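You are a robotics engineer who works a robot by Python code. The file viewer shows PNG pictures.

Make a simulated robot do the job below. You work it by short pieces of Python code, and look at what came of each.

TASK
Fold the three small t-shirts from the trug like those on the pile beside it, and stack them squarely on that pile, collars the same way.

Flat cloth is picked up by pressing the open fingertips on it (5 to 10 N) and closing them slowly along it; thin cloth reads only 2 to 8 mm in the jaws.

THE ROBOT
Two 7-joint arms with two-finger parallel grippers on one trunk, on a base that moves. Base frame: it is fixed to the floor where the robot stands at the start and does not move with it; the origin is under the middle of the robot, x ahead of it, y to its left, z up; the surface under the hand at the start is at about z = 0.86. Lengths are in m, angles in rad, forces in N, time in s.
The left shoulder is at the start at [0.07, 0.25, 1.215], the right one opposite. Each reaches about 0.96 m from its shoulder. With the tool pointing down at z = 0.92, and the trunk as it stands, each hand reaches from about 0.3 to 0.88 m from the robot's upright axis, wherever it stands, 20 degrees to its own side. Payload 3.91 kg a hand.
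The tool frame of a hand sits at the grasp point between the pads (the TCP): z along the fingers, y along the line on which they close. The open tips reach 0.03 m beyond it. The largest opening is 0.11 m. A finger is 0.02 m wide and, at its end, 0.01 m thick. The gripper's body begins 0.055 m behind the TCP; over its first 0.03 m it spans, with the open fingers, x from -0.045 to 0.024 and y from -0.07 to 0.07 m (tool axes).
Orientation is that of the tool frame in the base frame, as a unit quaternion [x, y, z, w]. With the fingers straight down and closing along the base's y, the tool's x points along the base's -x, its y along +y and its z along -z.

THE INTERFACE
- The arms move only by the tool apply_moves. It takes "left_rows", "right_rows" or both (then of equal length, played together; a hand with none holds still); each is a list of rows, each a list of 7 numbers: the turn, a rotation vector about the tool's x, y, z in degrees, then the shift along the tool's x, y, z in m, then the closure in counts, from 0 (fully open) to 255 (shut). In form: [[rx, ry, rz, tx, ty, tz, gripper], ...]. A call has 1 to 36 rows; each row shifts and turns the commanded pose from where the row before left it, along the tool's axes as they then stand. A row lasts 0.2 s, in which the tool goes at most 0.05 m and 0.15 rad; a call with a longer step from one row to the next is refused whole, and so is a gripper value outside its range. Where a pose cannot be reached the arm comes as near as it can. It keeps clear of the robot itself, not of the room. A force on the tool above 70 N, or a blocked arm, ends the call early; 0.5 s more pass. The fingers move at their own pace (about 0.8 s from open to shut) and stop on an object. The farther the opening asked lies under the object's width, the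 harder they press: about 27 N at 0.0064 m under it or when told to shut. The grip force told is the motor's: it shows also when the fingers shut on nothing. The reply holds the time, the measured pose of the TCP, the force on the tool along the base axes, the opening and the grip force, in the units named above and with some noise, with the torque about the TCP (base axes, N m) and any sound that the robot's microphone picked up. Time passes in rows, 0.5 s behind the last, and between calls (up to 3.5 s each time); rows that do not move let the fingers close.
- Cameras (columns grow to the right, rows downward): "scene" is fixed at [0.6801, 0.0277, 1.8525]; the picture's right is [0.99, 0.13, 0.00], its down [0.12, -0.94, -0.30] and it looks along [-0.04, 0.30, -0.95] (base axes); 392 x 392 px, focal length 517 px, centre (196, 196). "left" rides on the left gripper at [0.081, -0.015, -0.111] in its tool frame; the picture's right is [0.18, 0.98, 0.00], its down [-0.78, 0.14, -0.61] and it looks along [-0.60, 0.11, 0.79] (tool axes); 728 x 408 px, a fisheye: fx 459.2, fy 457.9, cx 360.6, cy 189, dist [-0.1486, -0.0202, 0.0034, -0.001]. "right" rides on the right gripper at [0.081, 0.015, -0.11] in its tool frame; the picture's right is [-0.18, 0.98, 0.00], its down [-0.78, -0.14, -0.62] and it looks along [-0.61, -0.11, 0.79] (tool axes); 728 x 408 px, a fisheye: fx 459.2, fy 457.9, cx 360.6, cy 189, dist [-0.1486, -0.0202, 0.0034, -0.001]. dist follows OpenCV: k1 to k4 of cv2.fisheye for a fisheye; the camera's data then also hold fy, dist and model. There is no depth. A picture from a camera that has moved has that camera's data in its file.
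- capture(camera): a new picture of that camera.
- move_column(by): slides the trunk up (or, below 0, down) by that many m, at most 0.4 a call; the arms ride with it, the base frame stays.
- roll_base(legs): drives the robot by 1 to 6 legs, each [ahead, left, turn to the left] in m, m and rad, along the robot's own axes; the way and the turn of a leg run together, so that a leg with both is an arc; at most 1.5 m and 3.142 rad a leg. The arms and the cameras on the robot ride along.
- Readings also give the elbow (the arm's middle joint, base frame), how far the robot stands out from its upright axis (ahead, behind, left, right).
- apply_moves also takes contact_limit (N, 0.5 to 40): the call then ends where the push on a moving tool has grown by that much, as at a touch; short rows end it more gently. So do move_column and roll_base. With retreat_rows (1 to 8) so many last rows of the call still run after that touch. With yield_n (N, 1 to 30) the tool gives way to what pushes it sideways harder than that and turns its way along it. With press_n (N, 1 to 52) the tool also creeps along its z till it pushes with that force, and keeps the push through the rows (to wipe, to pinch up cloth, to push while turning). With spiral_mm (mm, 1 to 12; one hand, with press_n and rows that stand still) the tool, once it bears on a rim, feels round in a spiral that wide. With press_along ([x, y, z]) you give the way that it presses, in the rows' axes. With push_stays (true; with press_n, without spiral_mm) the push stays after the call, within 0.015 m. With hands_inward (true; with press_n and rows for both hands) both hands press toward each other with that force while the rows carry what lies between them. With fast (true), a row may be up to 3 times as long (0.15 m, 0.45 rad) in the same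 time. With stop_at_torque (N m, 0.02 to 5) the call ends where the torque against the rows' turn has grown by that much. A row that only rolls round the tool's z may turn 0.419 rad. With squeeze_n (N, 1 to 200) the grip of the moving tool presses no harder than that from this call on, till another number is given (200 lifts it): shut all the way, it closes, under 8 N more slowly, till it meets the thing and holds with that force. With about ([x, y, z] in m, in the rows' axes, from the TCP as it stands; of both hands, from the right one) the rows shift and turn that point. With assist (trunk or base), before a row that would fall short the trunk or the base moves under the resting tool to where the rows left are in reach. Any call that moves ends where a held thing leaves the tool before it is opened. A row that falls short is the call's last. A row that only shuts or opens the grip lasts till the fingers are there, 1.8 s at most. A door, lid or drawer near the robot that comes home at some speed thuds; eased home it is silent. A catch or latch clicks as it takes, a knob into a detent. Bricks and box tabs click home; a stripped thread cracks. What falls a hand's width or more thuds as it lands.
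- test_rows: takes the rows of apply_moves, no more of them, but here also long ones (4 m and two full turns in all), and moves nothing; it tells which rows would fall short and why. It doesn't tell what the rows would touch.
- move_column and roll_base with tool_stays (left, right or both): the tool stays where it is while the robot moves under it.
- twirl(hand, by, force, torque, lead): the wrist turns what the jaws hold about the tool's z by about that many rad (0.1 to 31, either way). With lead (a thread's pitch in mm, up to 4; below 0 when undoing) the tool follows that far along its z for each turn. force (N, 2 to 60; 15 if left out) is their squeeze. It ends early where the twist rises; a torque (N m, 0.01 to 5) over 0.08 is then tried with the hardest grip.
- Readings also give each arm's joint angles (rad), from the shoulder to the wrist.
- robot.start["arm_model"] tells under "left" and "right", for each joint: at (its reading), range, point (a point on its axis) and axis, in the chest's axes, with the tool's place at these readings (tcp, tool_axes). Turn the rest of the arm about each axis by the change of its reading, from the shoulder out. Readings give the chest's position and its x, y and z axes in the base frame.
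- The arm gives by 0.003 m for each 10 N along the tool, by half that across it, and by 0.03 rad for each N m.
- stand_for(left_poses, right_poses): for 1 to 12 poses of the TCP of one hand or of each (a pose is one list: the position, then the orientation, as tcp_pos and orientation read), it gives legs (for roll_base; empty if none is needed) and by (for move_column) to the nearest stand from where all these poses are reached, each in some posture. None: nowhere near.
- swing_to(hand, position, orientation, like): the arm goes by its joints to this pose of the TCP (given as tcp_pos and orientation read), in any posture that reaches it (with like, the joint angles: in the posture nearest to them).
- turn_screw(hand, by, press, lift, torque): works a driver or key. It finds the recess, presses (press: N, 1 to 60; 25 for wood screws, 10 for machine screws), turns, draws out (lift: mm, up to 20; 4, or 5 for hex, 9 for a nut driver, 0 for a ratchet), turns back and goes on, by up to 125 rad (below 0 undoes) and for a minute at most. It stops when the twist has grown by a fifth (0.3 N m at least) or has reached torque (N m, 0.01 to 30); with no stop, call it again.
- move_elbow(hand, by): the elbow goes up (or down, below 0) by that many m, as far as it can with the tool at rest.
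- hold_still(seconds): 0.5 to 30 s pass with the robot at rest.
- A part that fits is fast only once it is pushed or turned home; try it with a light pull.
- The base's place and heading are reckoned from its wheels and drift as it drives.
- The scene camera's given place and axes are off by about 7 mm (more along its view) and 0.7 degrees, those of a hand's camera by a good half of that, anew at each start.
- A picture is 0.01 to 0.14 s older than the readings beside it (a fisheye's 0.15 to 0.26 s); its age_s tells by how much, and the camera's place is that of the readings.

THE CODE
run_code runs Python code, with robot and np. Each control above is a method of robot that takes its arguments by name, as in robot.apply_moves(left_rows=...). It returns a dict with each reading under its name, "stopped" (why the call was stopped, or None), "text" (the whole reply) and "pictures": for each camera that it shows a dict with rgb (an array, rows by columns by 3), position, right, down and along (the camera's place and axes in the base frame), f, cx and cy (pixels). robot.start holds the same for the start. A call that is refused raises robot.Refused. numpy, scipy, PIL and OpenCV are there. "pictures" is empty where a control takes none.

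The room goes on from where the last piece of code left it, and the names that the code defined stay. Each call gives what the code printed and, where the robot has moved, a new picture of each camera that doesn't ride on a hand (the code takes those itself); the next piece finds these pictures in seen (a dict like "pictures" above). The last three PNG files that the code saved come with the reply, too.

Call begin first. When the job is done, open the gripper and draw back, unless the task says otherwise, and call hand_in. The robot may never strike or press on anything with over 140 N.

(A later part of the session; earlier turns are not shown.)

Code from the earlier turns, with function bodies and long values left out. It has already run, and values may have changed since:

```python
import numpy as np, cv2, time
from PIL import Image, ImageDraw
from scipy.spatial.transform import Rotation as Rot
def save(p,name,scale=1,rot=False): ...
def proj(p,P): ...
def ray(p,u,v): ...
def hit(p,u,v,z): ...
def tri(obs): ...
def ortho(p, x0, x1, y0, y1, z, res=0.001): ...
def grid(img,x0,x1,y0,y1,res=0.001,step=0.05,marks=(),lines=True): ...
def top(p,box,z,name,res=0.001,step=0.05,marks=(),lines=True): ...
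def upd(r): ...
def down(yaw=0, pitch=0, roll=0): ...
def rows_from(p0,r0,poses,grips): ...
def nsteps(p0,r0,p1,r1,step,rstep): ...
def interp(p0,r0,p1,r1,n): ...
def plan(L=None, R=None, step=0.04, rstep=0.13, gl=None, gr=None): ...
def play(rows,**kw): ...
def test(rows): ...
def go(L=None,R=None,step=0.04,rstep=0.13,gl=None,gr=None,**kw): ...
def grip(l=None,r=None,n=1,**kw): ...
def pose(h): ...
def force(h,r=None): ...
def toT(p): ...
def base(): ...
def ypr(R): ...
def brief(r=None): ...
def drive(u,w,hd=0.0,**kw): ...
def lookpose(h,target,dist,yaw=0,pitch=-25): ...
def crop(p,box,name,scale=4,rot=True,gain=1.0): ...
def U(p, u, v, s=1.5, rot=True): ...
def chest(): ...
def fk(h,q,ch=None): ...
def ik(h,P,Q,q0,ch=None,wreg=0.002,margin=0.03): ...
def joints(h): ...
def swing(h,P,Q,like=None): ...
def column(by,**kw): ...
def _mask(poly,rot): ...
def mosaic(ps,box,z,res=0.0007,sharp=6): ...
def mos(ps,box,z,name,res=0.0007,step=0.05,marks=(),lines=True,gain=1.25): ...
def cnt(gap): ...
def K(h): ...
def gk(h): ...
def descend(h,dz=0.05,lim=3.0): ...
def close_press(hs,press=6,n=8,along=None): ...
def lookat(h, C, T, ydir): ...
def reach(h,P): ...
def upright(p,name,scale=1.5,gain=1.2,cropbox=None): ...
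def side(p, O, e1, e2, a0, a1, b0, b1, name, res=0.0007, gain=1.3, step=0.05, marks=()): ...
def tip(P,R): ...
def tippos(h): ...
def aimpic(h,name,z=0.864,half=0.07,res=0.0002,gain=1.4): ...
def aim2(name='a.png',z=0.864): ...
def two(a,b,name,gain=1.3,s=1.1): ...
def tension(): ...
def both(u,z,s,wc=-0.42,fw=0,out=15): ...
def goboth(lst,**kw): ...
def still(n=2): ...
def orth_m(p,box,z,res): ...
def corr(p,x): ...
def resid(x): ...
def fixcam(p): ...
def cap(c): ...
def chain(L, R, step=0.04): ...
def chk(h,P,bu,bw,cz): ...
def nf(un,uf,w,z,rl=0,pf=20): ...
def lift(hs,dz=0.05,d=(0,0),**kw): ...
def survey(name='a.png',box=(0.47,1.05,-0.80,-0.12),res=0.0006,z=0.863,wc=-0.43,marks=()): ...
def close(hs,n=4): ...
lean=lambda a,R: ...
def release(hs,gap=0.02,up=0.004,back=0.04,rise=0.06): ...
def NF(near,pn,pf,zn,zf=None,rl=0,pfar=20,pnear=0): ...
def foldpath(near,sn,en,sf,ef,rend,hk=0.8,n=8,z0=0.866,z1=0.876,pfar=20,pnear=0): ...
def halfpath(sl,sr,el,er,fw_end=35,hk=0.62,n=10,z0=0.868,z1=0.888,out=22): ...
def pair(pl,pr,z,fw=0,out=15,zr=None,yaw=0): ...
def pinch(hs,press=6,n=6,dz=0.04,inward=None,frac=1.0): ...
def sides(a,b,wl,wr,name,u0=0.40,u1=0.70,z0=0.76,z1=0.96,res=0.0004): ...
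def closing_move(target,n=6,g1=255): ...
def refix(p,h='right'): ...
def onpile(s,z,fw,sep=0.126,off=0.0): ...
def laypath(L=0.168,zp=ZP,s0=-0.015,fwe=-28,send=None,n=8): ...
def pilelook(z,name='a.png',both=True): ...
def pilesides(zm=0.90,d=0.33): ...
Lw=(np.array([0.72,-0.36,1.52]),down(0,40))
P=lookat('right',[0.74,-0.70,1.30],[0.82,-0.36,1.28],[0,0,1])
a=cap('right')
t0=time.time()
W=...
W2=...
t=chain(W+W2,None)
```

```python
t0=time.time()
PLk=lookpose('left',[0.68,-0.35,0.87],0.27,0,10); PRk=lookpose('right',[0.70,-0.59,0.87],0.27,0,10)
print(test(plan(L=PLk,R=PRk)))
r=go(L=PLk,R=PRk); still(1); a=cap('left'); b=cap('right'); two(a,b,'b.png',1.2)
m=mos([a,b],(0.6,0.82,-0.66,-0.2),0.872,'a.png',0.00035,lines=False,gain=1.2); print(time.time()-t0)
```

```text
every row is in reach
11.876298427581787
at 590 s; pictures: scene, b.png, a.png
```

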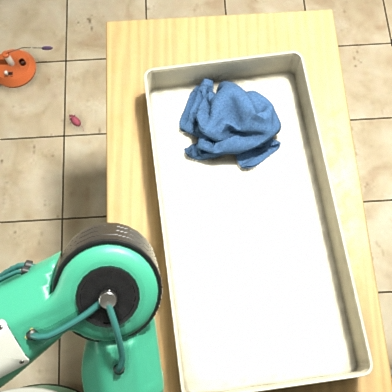

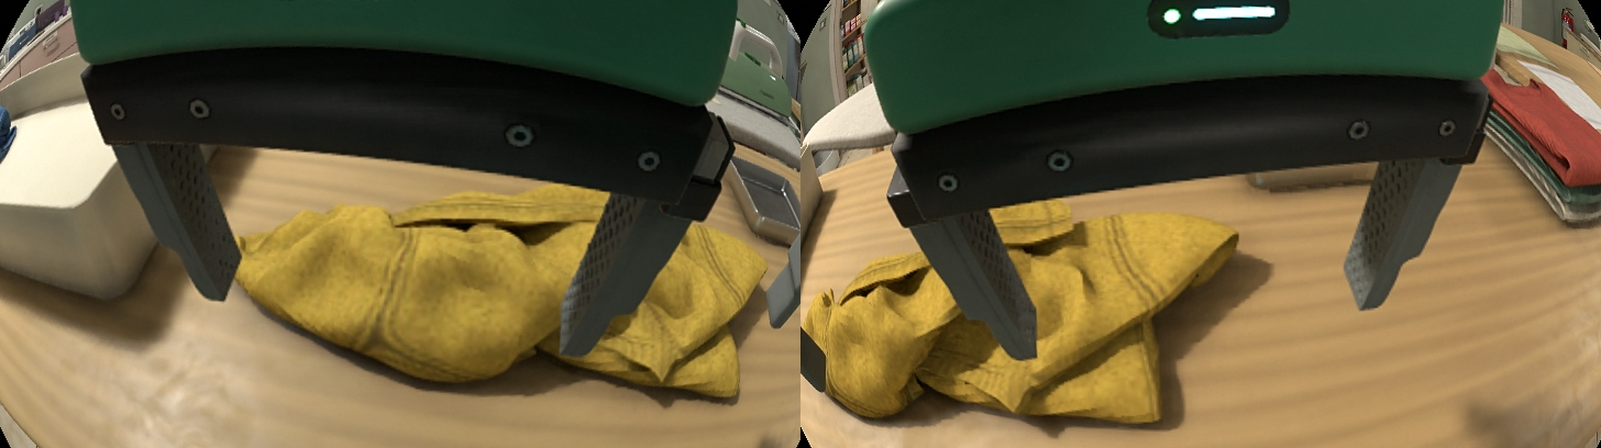

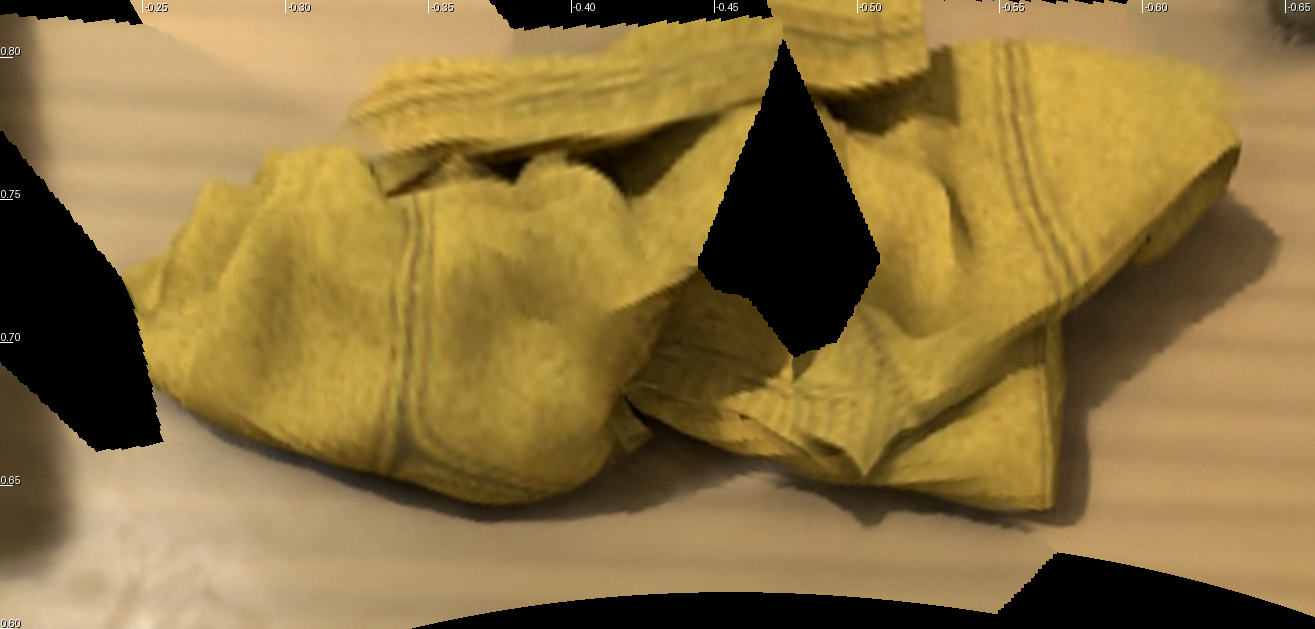

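```python
t0=time.time()
RL=down(-107,10); RR=down(127,10)
L=[tip([0.66,-0.31,1.0],down(-55,10)),tip([0.666,-0.340,0.96],RL),tip([0.666,-0.340,0.915],RL)]
R=[tip([0.71,-0.62,1.02],down(60,10)),tip([0.726,-0.592,0.96],RR),tip([0.726,-0.592,0.915],RR)]
print(test(plan(L=L,R=R)))
r=go(L=L,R=R,gl=cnt(0.045),gr=cnt(0.045)); still(1); brief()
def aim2(name='a.png',z=0.864,gain=1.2):
    pl,a=aimpic('left',None,z,gain=gain); pr,b=aimpic('right',None,z,gain=gain)
    im=Image.new('RGB',(1600,442)); im.paste(a,(0,0)); im.paste(b,(800,0)); im.save(name); return pl,pr
aim2(z=0.866); print(time.time()-t0)
```

```text
every row is in reach
t=594.5 stopped=None base=[ 0.164 -0.439  0.007] chest z=1.318
 l p=[ 0.6678 -0.333   0.9458] ypr=[-1.07e+02  1.02e+01  1.00e-01] F=[0.  0.2 0.2] gap=0.0456 gf=0.0 j=[ 1.64  0.53 -2.18  1.87  1.56 -0.86 -0.58]
 r p=[ 0.7309 -0.5959  0.9443] ypr=[126.9  10.2  -0.2] F=[0.1 0.4 0.3] gap=0.0450 gf=0.2 j=[ 1.49  0.64 -1.95  1.68  1.63 -1.08 -1.21]
16.55495595932007
at 595 s; pictures: scene, a.png
```

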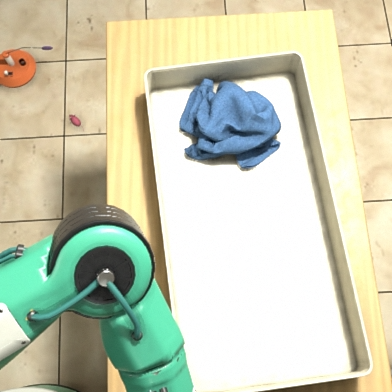

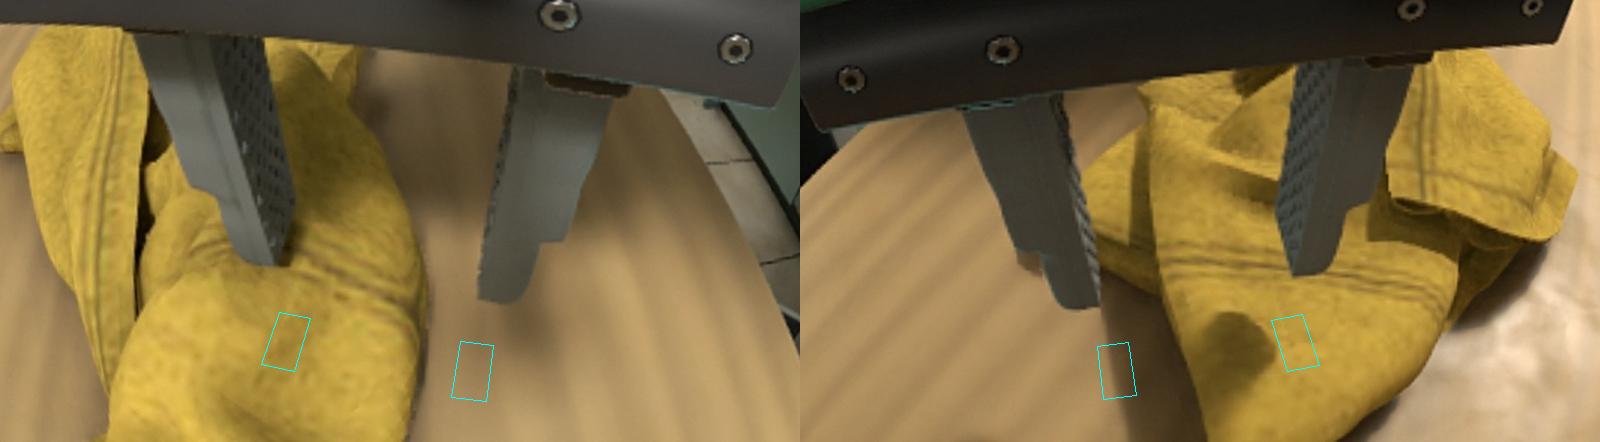

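```python
t0=time.time()
r=go(L=tip([0.663,-0.347,0.8645],RL),R=tip([0.724,-0.590,0.868],RR),step=0.012); brief()
r=grip(l=255,r=255); brief()
r=lift(['left','right'],0.07,step=0.02); brief()
aim2(); print(time.time()-t0)
```

```text
t=596.0 stopped=None base=[ 0.164 -0.439  0.007] chest z=1.318
 l p=[ 0.6639 -0.3432  0.8958] ypr=[-1.071e+02  9.700e+00  1.000e-01] F=[1.  0.7 2.3] gap=0.0455 gf=0.1 j=[ 1.55  0.48 -2.19  1.8   1.48 -0.82 -0.55]
 r p=[ 0.7248 -0.595   0.899 ] ypr=[126.8   9.8   0. ] F=[0.4 0.7 1.6] gap=0.0450 gf=0.1 j=[ 1.42  0.61 -1.96  1.62  1.58 -1.03 -1.21]
t=601.3 stopped=None base=[ 0.164 -0.439  0.007] chest z=1.318
 l p=[ 0.6638 -0.343   0.8955] ypr=[-107.1    9.7    0.2] F=[ 0.4 -0.7  2.1] gap=0.0044 gf=9.4 j=[ 1.55  0.48 -2.19  1.8   1.48 -0.82 -0.55]
 r p=[ 0.7258 -0.5959  0.8991] ypr=[126.8   9.9  -0.2] F=[0.1 0.6 2.9] gap=0.0029 gf=27.5 j=[ 1.41  0.61 -1.96  1.62  1.58 -1.03 -1.21]
t=602.7 stopped=None base=[ 0.164 -0.439  0.007] chest z=1.318
 l p=[ 0.6643 -0.3433  0.9653] ypr=[-1.071e+02  9.700e+00  1.000e-01] F=[-0.5  0.1  0.6] gap=0.0044 gf=9.4 j=[ 1.65  0.53 -2.13  1.9   1.56 -0.91 -0.56]
 r p=[ 0.7247 -0.5948  0.9681] ypr=[1.269e+02 1.000e+01 1.000e-01] F=[-0.3 -0.6 -0.1] gap=0.0029 gf=27.3 j=[ 1.5   0.66 -1.9   1.71  1.63 -1.14 -1.18]
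64.38774180412292
at 603 s; pictures: scene, a.png
```

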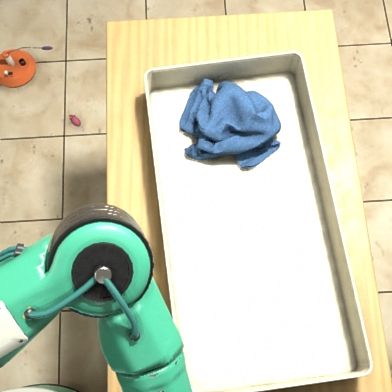

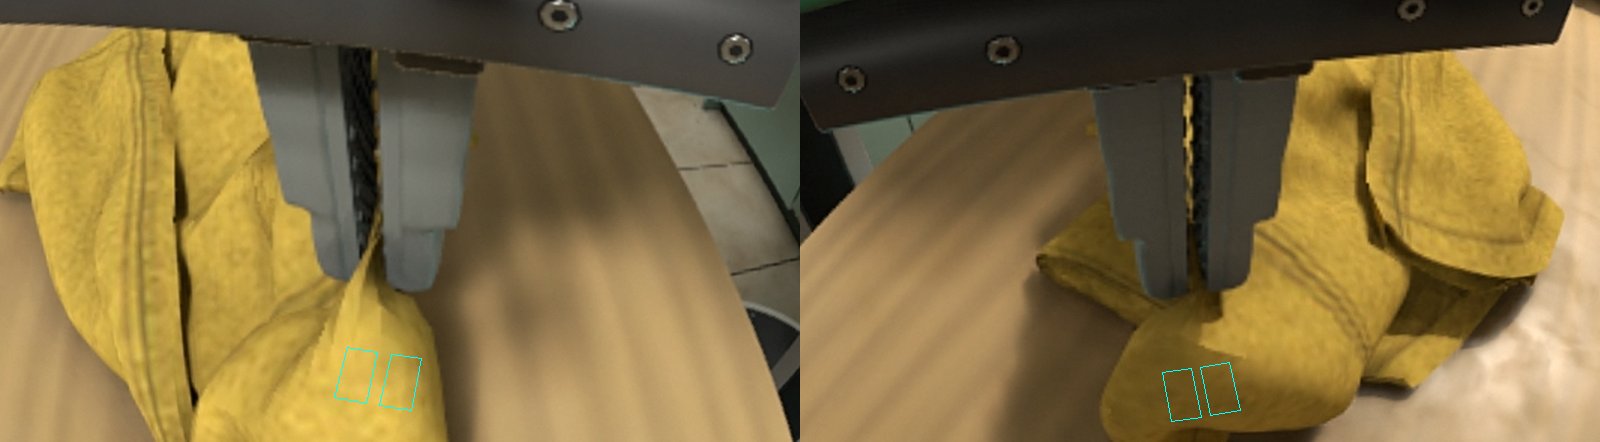

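```python
t0=time.time()
def both(u,z,s,wc=-0.45,fw=0,out=10): return pair((u,wc+s/2),(u,wc-s/2),z,fw,out)
r=goboth([(tip([0.70,-0.335,1.12],down(-98,10)),tip([0.74,-0.585,1.12],down(105,10))),both(0.78,1.36,0.255,fw=10)],step=0.035); brief()
for s_ in(0.27,0.283):
    r=goboth([both(0.78,1.36,s_,fw=10)]); T=tension(); print(T)
    if (T[1]+T[2])/2>1.0: break
a=cap('left'); b=cap('right'); two(a,b,'a.png',1.2); print(time.time()-t0)
```

```text
t=606.8 stopped=None base=[ 0.164 -0.439  0.007] chest z=1.312
 l p=[ 0.7745 -0.3188  1.3886] ypr=[-91.8   9.9  10. ] F=[-0.3 -0.2 -1. ] gap=0.0039 gf=8.9 j=[ 2.21  0.56 -1.8   1.56  2.06 -1.46 -0.62]
 r p=[ 0.7726 -0.5822  1.39  ] ypr=[ 91.7  10.  -10.4] F=[ 0.3 -0.6 -0.6] gap=0.0029 gf=26.6 j=[ 2.1   0.62 -1.63  1.58  1.95 -1.56 -0.59]
(np.float64(0.2693), 1.08, 0.12)
(np.float64(0.2842), 0.75, 0.89)
65.7326066493988
at 611 s; pictures: scene, a.png
```

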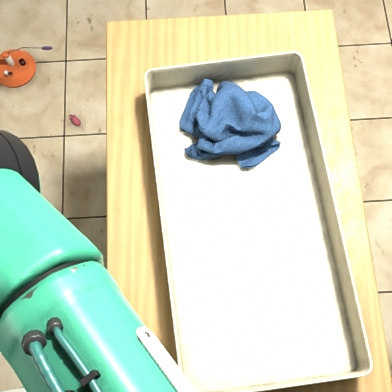

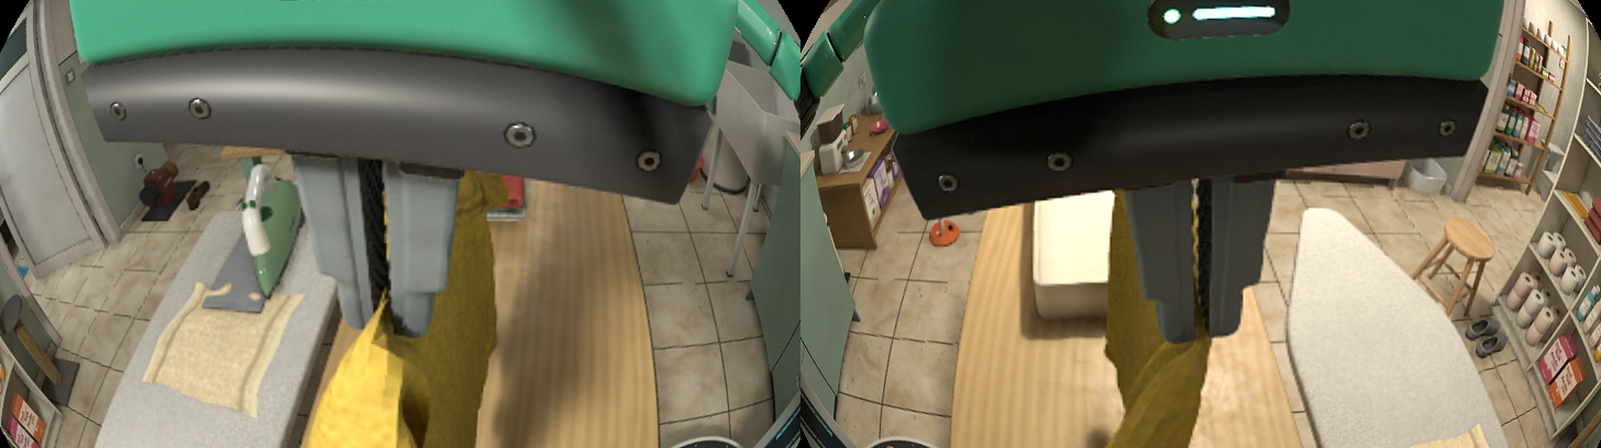

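```python
t0=time.time()
s_=0.278
r=goboth([both(1.01,1.32,s_,fw=30)],step=0.03); still(2)
r=goboth([both(1.0,1.275,s_,fw=30),both(0.94,1.21,s_,fw=30),both(0.645,0.92,s_,fw=30),both(0.578,0.878,s_,fw=30)],step=0.03); brief()
a=cap('left'); b=cap('right'); two(a,b,'b.png',1.2)
r=grip(l=cnt(0.025),r=cnt(0.025))
r=goboth([both(0.555,0.91,s_,fw=30),both(0.60,0.98,s_,fw=20),both(0.68,1.12,0.3,fw=10)],step=0.03)
m=survey(wc=-0.45); print(time.time()-t0)
```

```text
t=621.1 stopped=None base=[ 0.164 -0.439  0.007] chest z=1.311
 l p=[ 0.5629 -0.3105  0.9017] ypr=[-94.9   8.5  30.3] F=[-0.1  0.  -1. ] gap=0.0039 gf=9.1 j=[ 1.32  0.69 -2.2   2.31  0.26 -1.19  0.44]
 r p=[ 0.5606 -0.597   0.9051] ypr=[ 95.    8.4 -30.4] F=[-0.2 -0.3 -0.1] gap=0.0026 gf=26.8 j=[ 1.23  0.82 -2.11  2.34  0.23 -1.19  0.32]
94.5141909122467
at 631 s; pictures: scene, b.png, a.png
```

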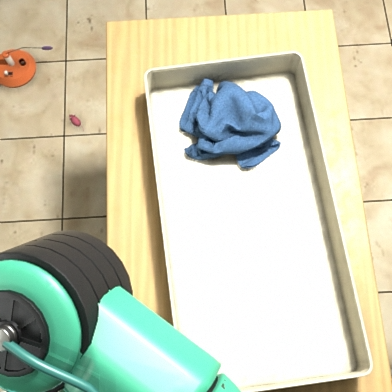

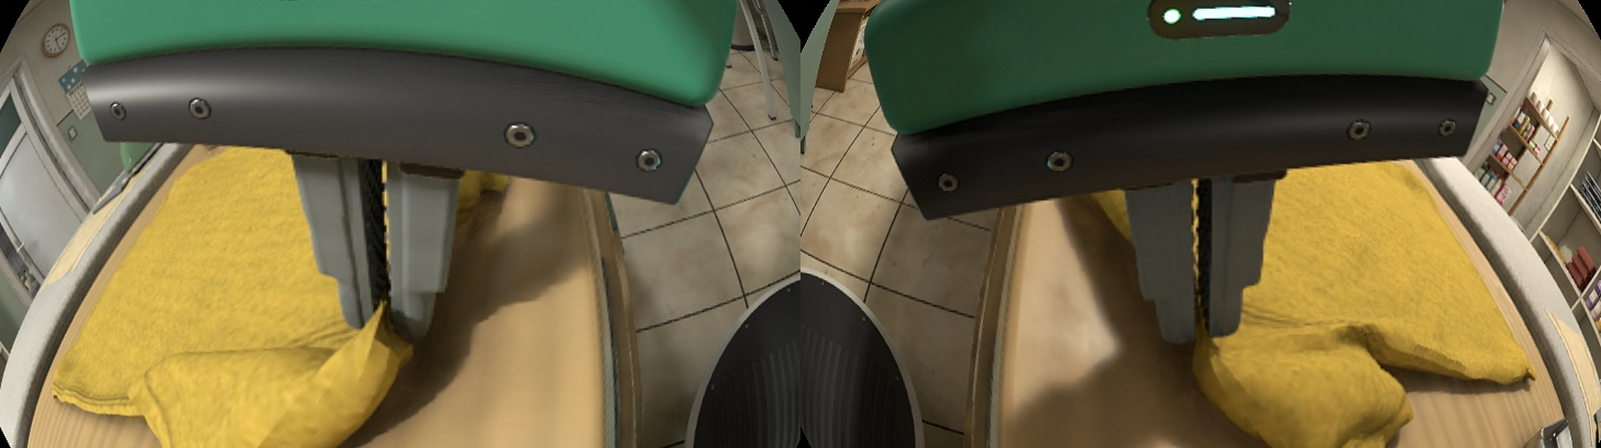

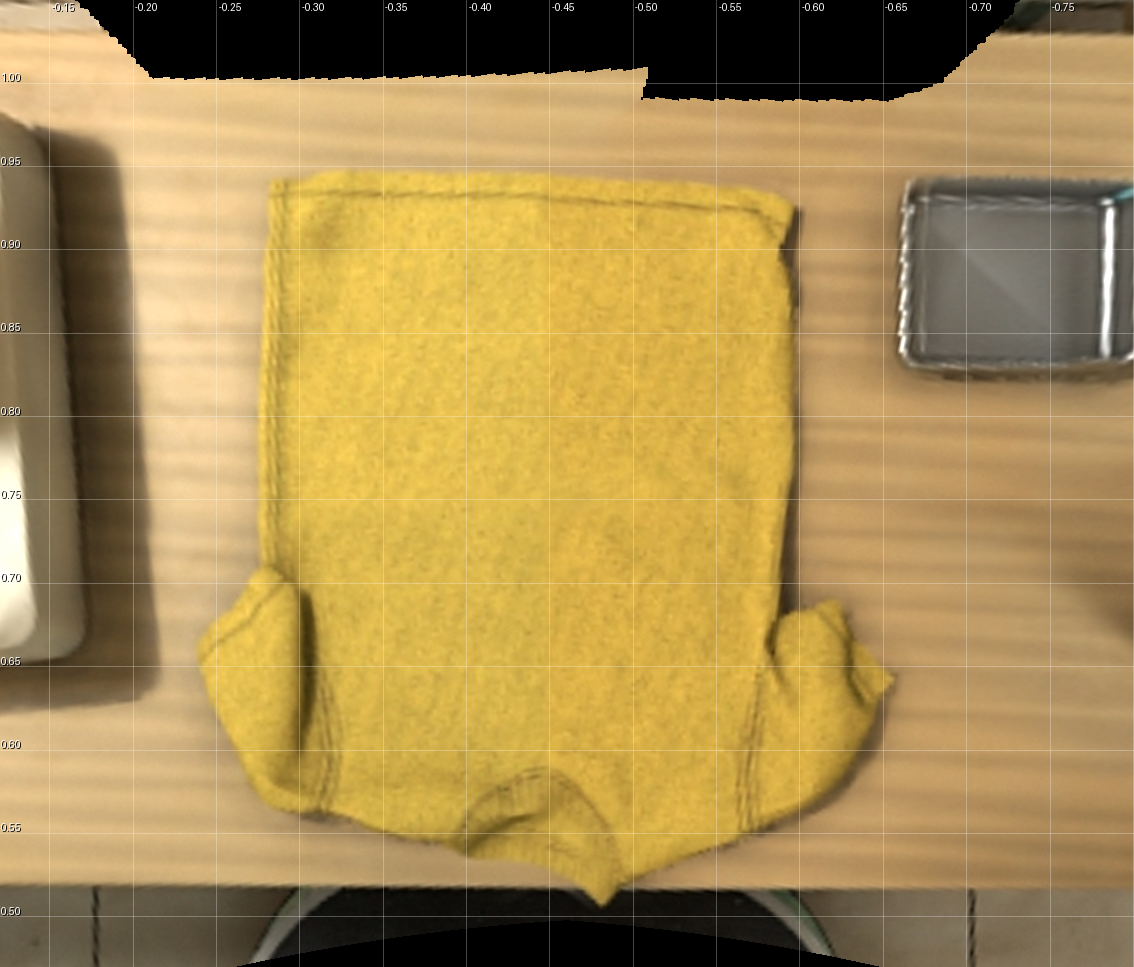

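```python
t0=time.time()
PLk=lookpose('left',[0.63,-0.29,0.87],0.30,-40,0); PRk=lookpose('right',[0.55,-0.44,0.865],0.24,40,25)
print(test(plan(L=PLk,R=PRk)))
r=go(L=PLk,R=PRk); still(1); a=cap('left'); b=cap('right'); save(a,'a.png',1.6,True); save(b,'b.png',1.6,True)
PRk=lookpose('right',[0.64,-0.61,0.865],0.28,40,10)
r=go(R=PRk); still(1); c=cap('right'); save(c,'c.png',1.6,True); print(time.time()-t0)
```

```text
every row is in reach
13.58378267288208
at 636 s; pictures: scene, a.png, b.png, c.png
```

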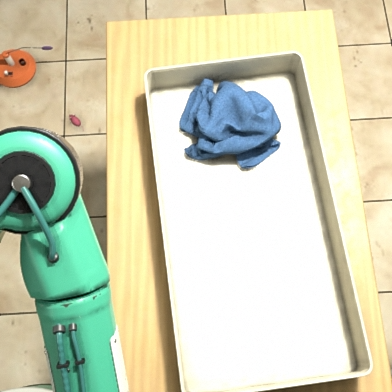

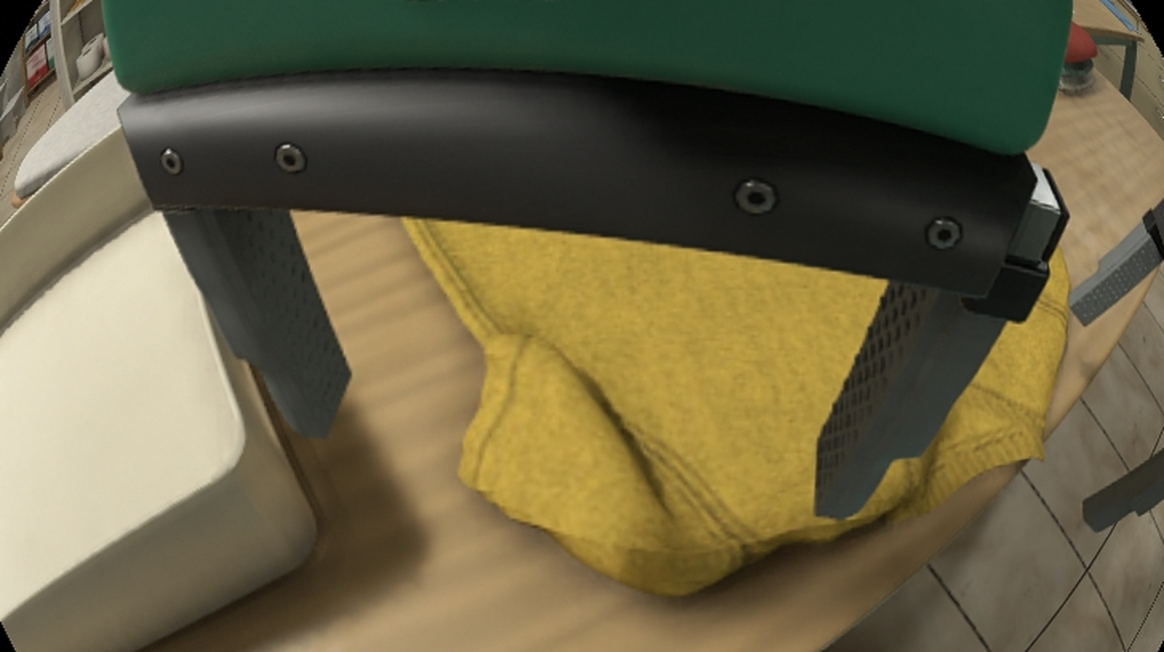

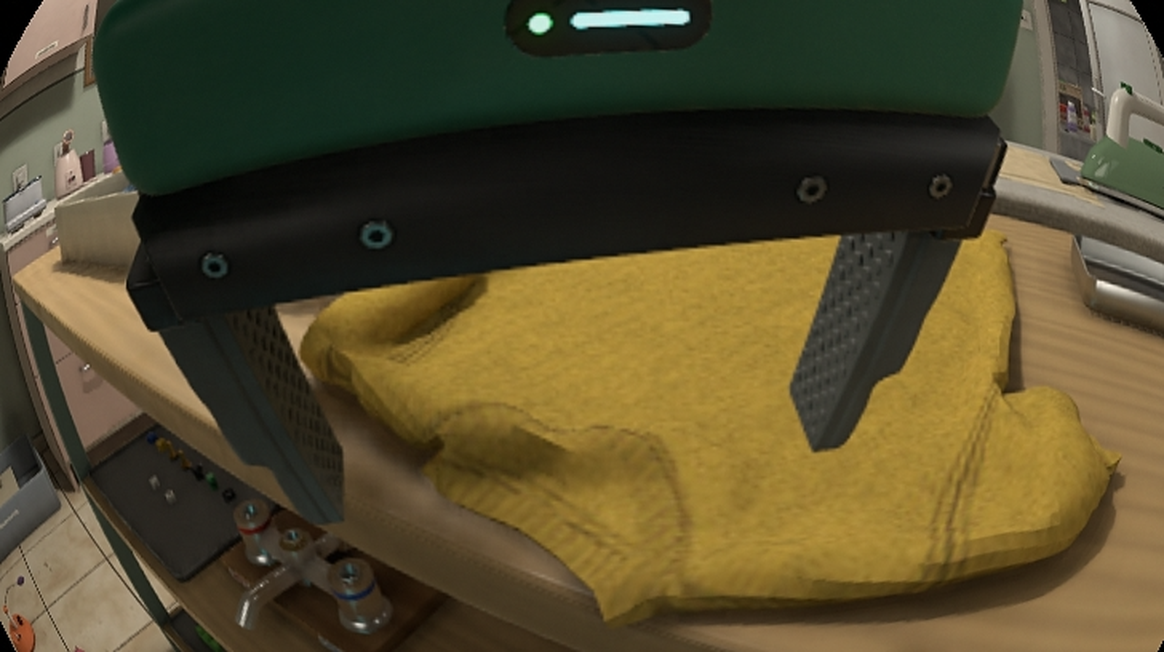

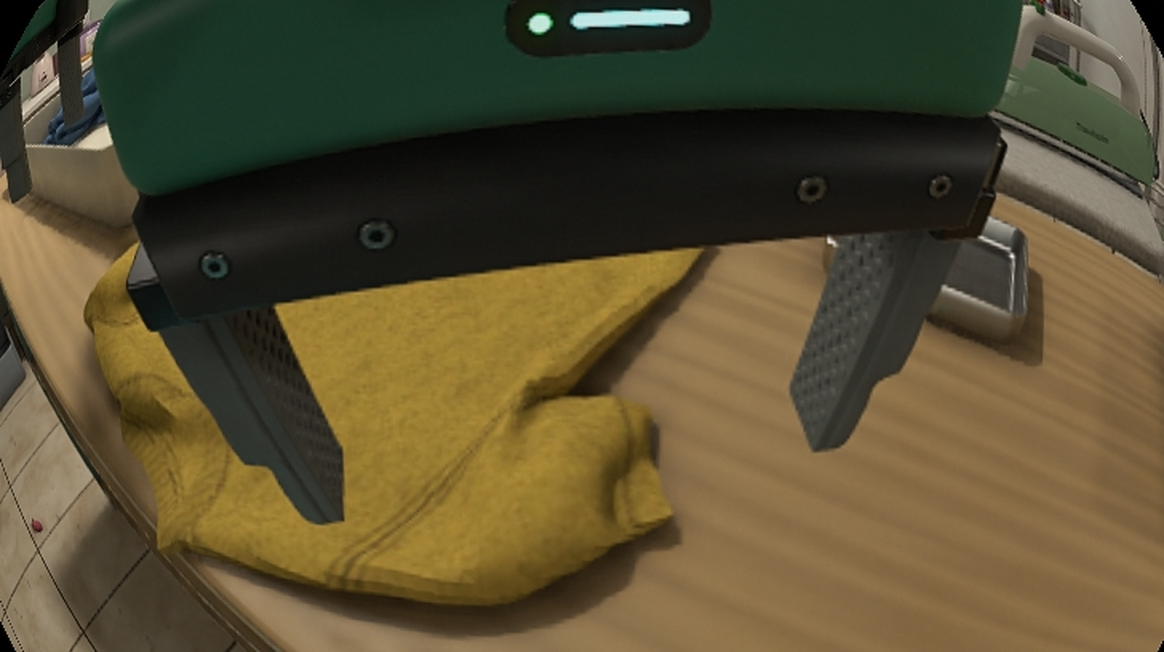

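```python
t0=time.time()
RL=down(0,25); RR=down(0,25)
L=[tip([0.65,-0.26,0.98],RL),tip([0.657,-0.250,0.90],RL)]
R=[tip([0.64,-0.64,0.98],RR),tip([0.642,-0.646,0.90],RR)]
print(test(plan(L=L,R=R)))
r=go(L=L,R=R,gl=cnt(0.04),gr=cnt(0.04)); still(1); brief()
aim2(z=0.864); print(time.time()-t0)
```

```text
every row is in reach
t=639.2 stopped=None base=[ 0.164 -0.439  0.007] chest z=1.312
 l p=[ 0.6445 -0.2481  0.9279] ypr=[-0.2 25.2  0. ] F=[ 0.3 -0.4  0.3] gap=0.0398 gf=0.0 j=[ 1.51  0.76 -2.17  2.18  0.63 -1.12  1.76]
 r p=[ 0.6284 -0.6466  0.9281] ypr=[ 0.2 24.7 -0.2] F=[ 0.5 -1.1 -0.2] gap=0.0395 gf=0.1 j=[ 1.43  0.84 -2.11  2.22  0.6  -1.17  1.72]
8.346291303634644
at 639 s; pictures: scene, a.png
```

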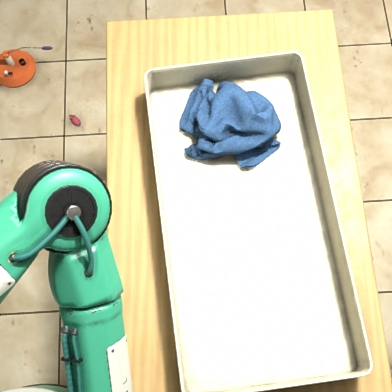

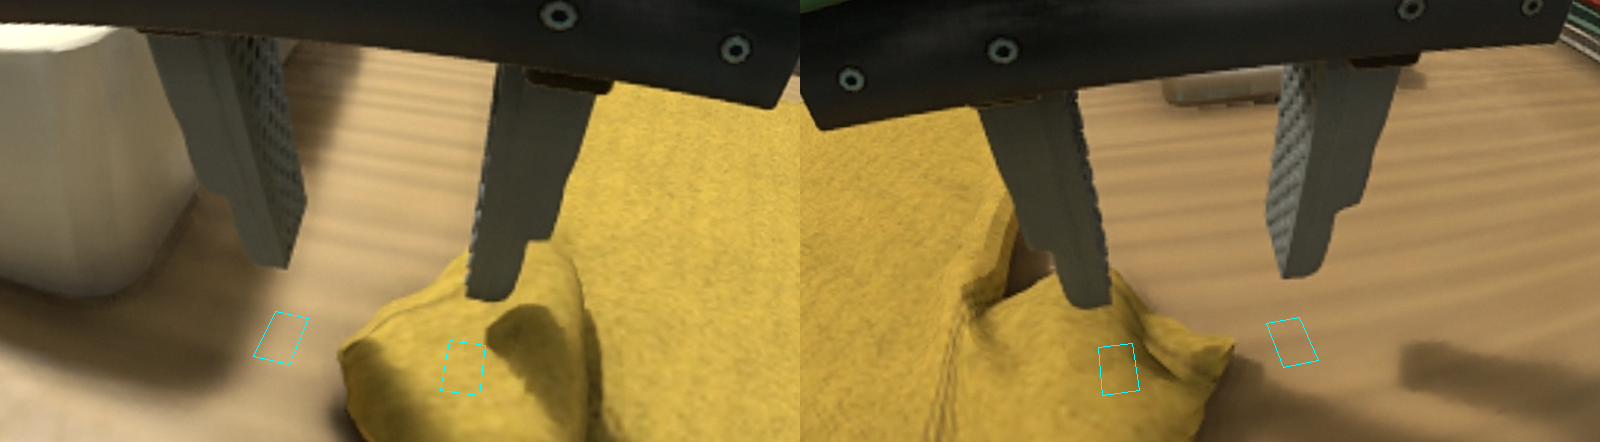

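```python
t0=time.time()
r=go(L=tip([0.655,-0.246,0.885],RL),R=tip([0.643,-0.649,0.885],RR))
r=pinch(['left','right'],n=4); brief()
r=go(L=[tip([0.645,-0.232,0.895],RL),tip([0.630,-0.213,0.885],RL)],R=[tip([0.632,-0.662,0.895],RR),tip([0.620,-0.672,0.885],RR)],step=0.015); brief()
print(tension())
r=go(L=tip([0.628,-0.211,0.872],RL),R=tip([0.618,-0.674,0.872],RR),step=0.015)
aim2('b.png')
r=grip(l=cnt(0.025),r=cnt(0.025))
r=lift(['left','right'],0.10,(-0.02,0))
m=survey(wc=-0.44); print(time.time()-t0)
```

```text
touch [array([ 0.6547, -0.2477,  0.87  ]), array([ 0.6428, -0.6487,  0.8696])] True
t=645.4 stopped=None base=[ 0.164 -0.439  0.007] chest z=1.313
 l p=[ 0.6426 -0.2486  0.8932] ypr=[ 0.5 25.1 -0.9] F=[-0.8 -1.1  5.8] gap=0.0026 gf=26.9 j=[ 1.42  0.75 -2.17  2.12  0.56 -1.09  1.78]
 r p=[ 0.6304 -0.6468  0.8956] ypr=[-0.3 25.7  0.5] F=[1.3 1.7 5.9] gap=0.0029 gf=26.7 j=[ 1.35  0.83 -2.1   2.16  0.51 -1.13  1.74]
t=646.9 stopped=None base=[ 0.164 -0.439  0.007] chest z=1.311
 l p=[ 0.6152 -0.2104  0.9121] ypr=[-0.1 25.   0.4] F=[ 0.8 -1.2  0.1] gap=0.0026 gf=27.1 j=[ 1.42  0.89 -2.15  2.22  0.53 -1.13  1.71]
 r p=[ 0.6073 -0.6725  0.9105] ypr=[ 0.2 24.4 -0.4] F=[ 0.3  2.7 -0.5] gap=0.0029 gf=27.3 j=[ 1.38  0.93 -2.12  2.25  0.52 -1.15  1.69]
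(np.float64(0.4618), 2.05, 2.09)
88.9123923778534
at 656 s; pictures: scene, b.png, a.png
```

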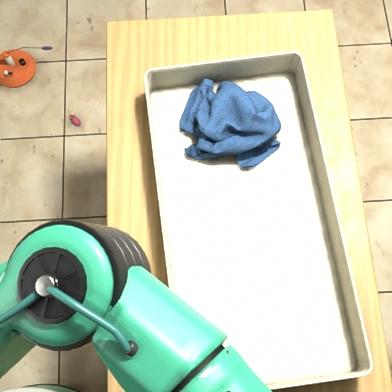

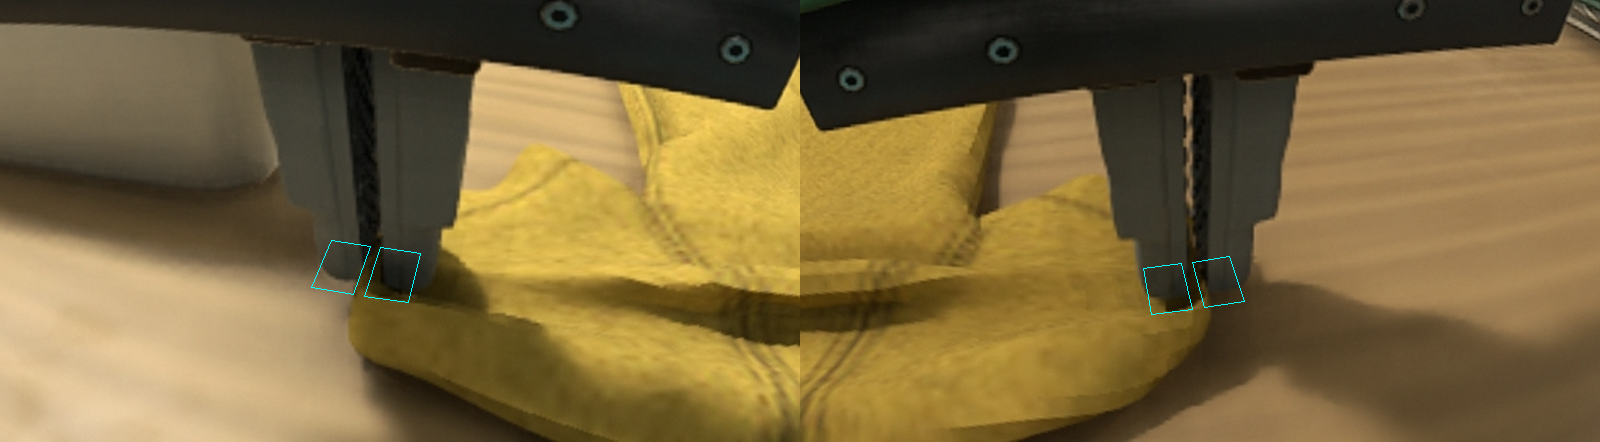

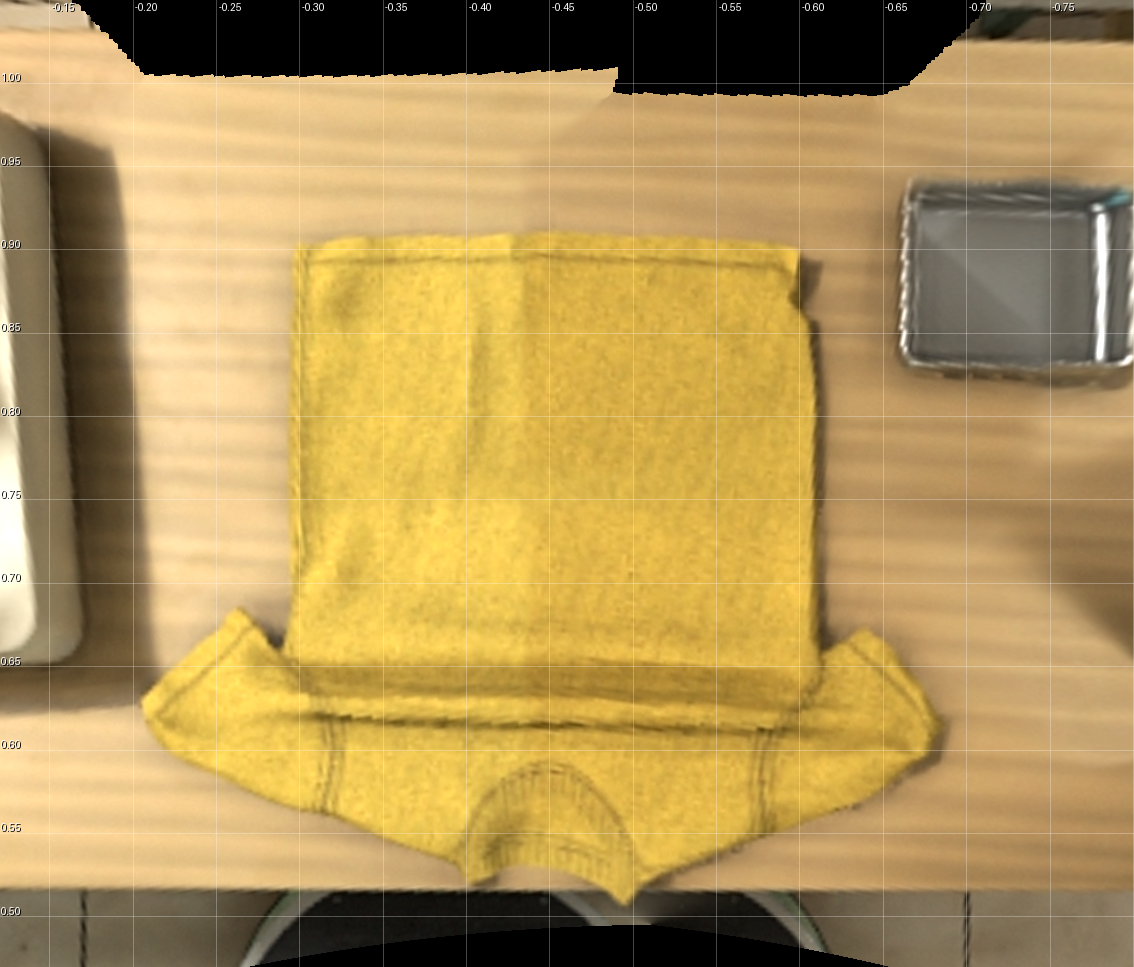

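```python
t0=time.time()
RL=down(0,10); RR=down(0,0)
L=[tip([0.58,-0.36,1.05],RL),tip([0.575,-0.448,0.95],RL),tip([0.575,-0.448,0.885],RL)]
R=[tip([0.85,-0.55,1.05],RR),tip([0.85,-0.448,0.95],RR),tip([0.85,-0.448,0.885],RR)]
t=test(plan(L=L,R=R)); print(t)
r=go(L=L,R=R,gl=0,gr=0)
for h in('left','right'):
    r=descend(h,0.035,2.0); print(h,tippos(h),force(h))
p,q=pose('left'); r=go(L=(p-[0,0,0.0012],q)); brief()
p,q=pose('right'); rows=plan(R=(p+[0.042,0,0],q),step=0.007); rows['right']=[[0,0,0,0,0,0,0]]*3+rows['right']
r=play(rows,press_n=2); brief()
r=lift(['left','right'],0.08)
r=goboth([(tip([0.6,-0.33,1.1],down(0,0)),tip([0.82,-0.57,1.12],down(0,0)))])
m=survey(wc=-0.44); print(time.time()-t0)
```

```text
every row is in reach
left [ 0.5720956  -0.45002059  0.86303676] [-0.66284715 -0.28396065  1.1       ]
right [ 0.84861493 -0.44823405  0.86220024] [-0.97604718 -0.32761548  2.1       ]
t=663.8 stopped=None base=[ 0.164 -0.439  0.007] chest z=1.313
 l p=[ 0.5669 -0.4498  0.8925] ypr=[-0.2  9.8 -0.1] F=[ 0.1 -0.7  2.2] gap=0.1095 gf=0.1 j=[ 1.45  0.18 -2.12  1.98  1.02 -1.17  1.99]
 r p=[ 0.8486 -0.4484  0.8923] ypr=[0.1 0.  0.2] F=[-0.4 -0.3  1.2] gap=0.1099 gf=0.1 j=[ 1.37  0.1  -1.89  1.01  1.58 -1.17  0.94]
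t=666.2 stopped=None base=[ 0.164 -0.439  0.007] chest z=1.313
 l p=[ 0.5667 -0.4497  0.8925] ypr=[-0.2  9.8 -0.1] F=[ 0.3 -0.4  1.2] gap=0.1095 gf=0.1 j=[ 1.44  0.18 -2.12  1.98  1.02 -1.17  1.99]
 r p=[ 0.8912 -0.4477  0.8921] ypr=[ 0.1 -0.1  0.2] F=[-1.9 -0.7  3. ] gap=0.1099 gf=0.1 j=[ 1.34  0.01 -1.84  0.75  1.61 -1.21  0.77]
60.73171401023865
at 675 s; pictures: scene, a.png
```

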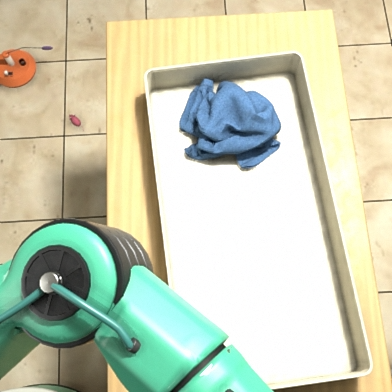

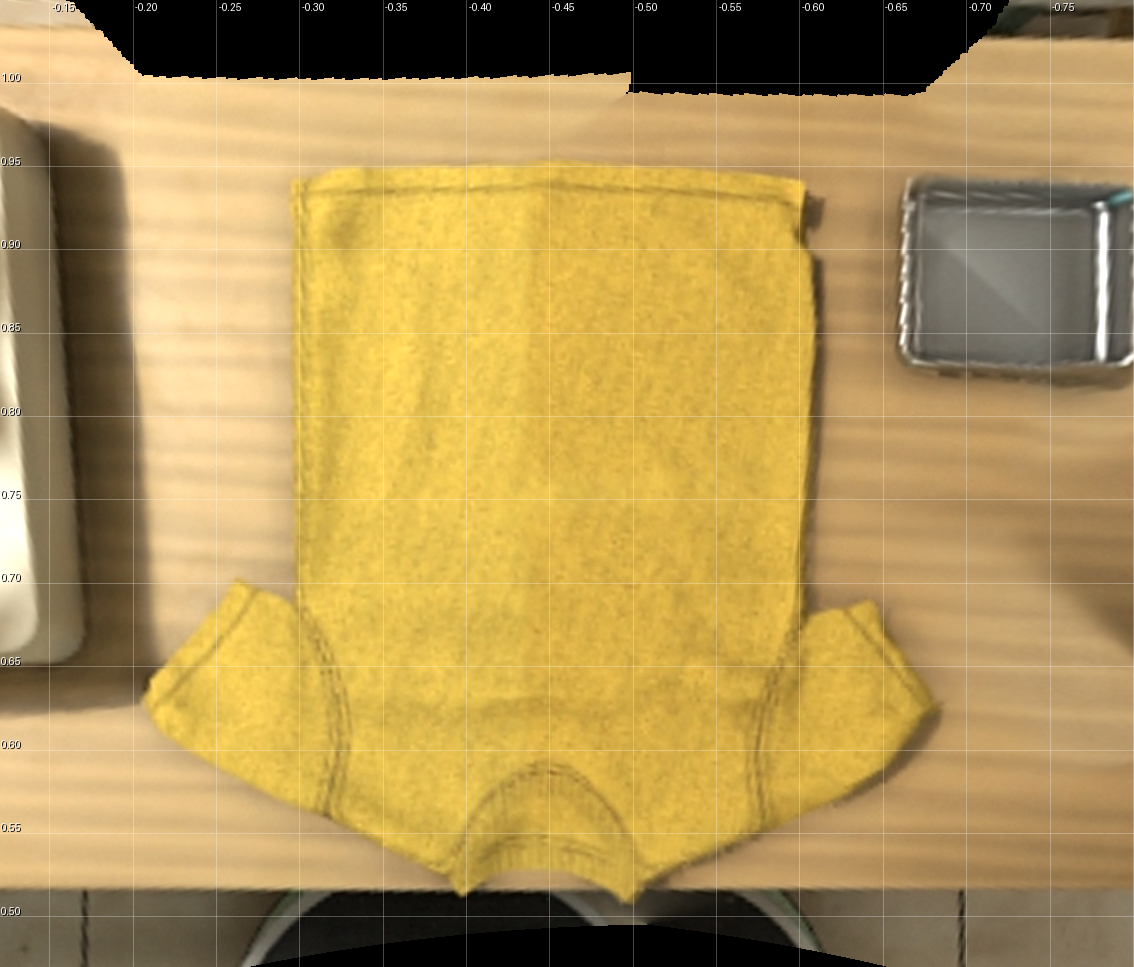

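```python
t0=time.time()
r=column(-0.07)
near='left'; sn,en,sf,ef=(0.626,-0.673),(0.626,-0.425),(0.922,-0.598),(0.922,-0.500)
app=[NF(near,(0.6,-0.36),(0.85,-0.63),1.08),NF(near,(0.626,-0.6),(0.9,-0.6),0.98),NF(near,sn,sf,0.89)]
pth=foldpath(near,sn,en,sf,ef,-35)
t=chain([a for a,b in app+pth],[b for a,b in app+pth]); print(t)
if 'every' in t:
    r=goboth(app,gl=cnt(0.04),gr=cnt(0.04)); still(1); brief(); aim2(z=0.862)
```

```text
every row is in reach
t=680.9 stopped=None base=[ 0.164 -0.439  0.007] chest z=1.244
 l p=[ 0.6293 -0.6724  0.9155] ypr=[0.5 0.  0.1] F=[ 0.4 -0.8  0.2] gap=0.0400 gf=0.1 j=[ 1.54 -0.29 -1.91  1.32  1.62 -1.24  1.6 ]
 r p=[ 0.9124 -0.6011  0.9195] ypr=[ 0.1 20.1 -0.1] F=[-0.1 -0.5 -0.6] gap=0.0401 gf=0.2 j=[ 1.53  0.47 -1.9   1.33  1.3  -1.02  1.01]
at 681 s; pictures: scene, a.png
```

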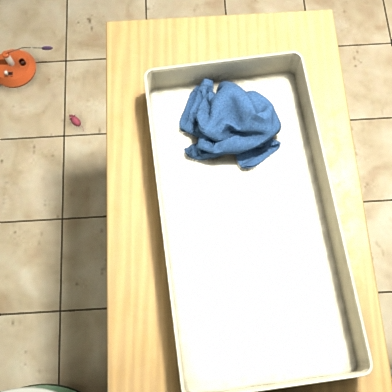

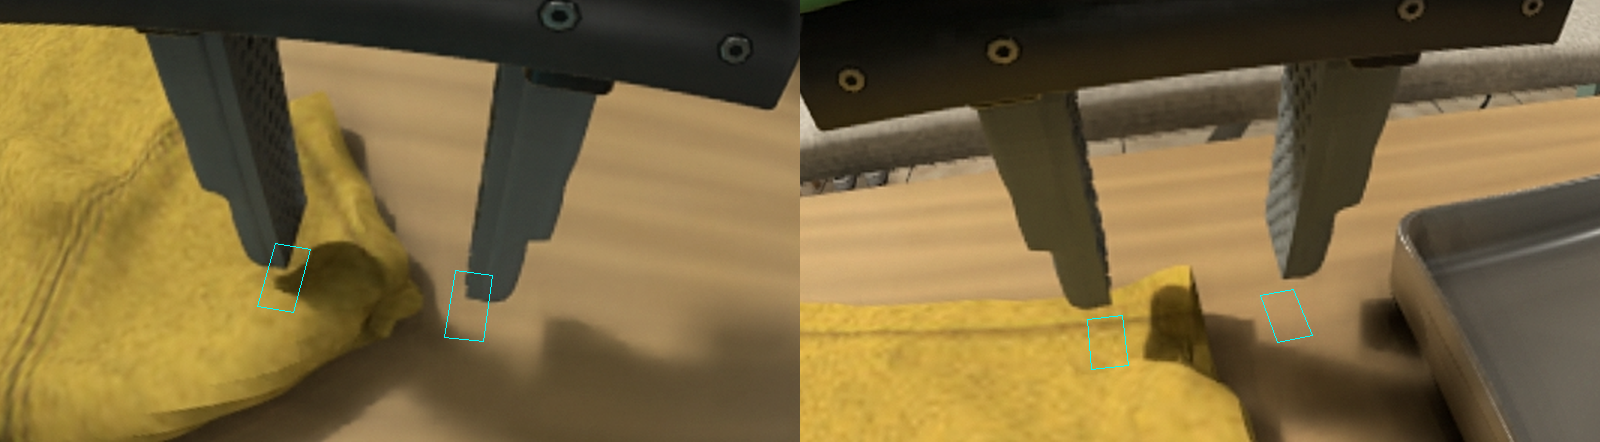

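```python
t0=time.time()
r=go(L=NF(near,(0.624,-0.673),sf,0.88)[0],R=NF(near,sn,(0.922,-0.597),0.88)[1])
r=pinch(['left','right'],n=6); brief()
if min(r['left_finger_gap'],r['right_finger_gap'])>0.0012:
    r=goboth(pth,step=0.025); brief()
    a=cap('left'); b=cap('right'); two(a,b,'b.png',1.1)
    r=release(['left','right'])
    r=goboth([(tip([0.62,-0.32,1.1],down(0,0)),tip([0.85,-0.57,1.12],down(0,10)))])
    m=survey(wc=-0.44)
print(time.time()-t0)
```

```text
touch [array([ 0.622 , -0.6735,  0.8686]), array([ 0.9226, -0.5958,  0.8652])] True
t=691.0 stopped=None base=[ 0.164 -0.439  0.007] chest z=1.244
 l p=[ 0.6223 -0.673   0.8924] ypr=[-0.2 -0.2  0.2] F=[1.  1.2 6.1] gap=0.0068 gf=4.9 j=[ 1.5  -0.3  -1.94  1.3   1.61 -1.22  1.59]
 r p=[ 0.9118 -0.5961  0.8932] ypr=[-0.  20.   0.1] F=[-0.8  0.7  5.6] gap=0.0027 gf=27.3 j=[ 1.48  0.44 -1.89  1.29  1.28 -1.    1.  ]
t=695.9 stopped=None base=[ 0.164 -0.439  0.007] chest z=1.244
 l p=[ 0.6274 -0.4094  0.8966] ypr=[  0.2   0.2 -35.2] F=[ 0.3 -0.5  0.7] gap=0.0030 gf=27.1 j=[ 1.38  0.66 -1.89  2.01  1.37 -0.65  1.34]
 r p=[ 0.9118 -0.4848  0.8959] ypr=[ 11.7  16.2 -37.1] F=[-0.  -0.8  0.8] gap=0.0025 gf=27.3 j=[ 1.48 -0.08 -2.09  0.9   1.18 -1.45  1.02]
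119.07500076293945
at 707 s; pictures: scene, b.png, a.png
```

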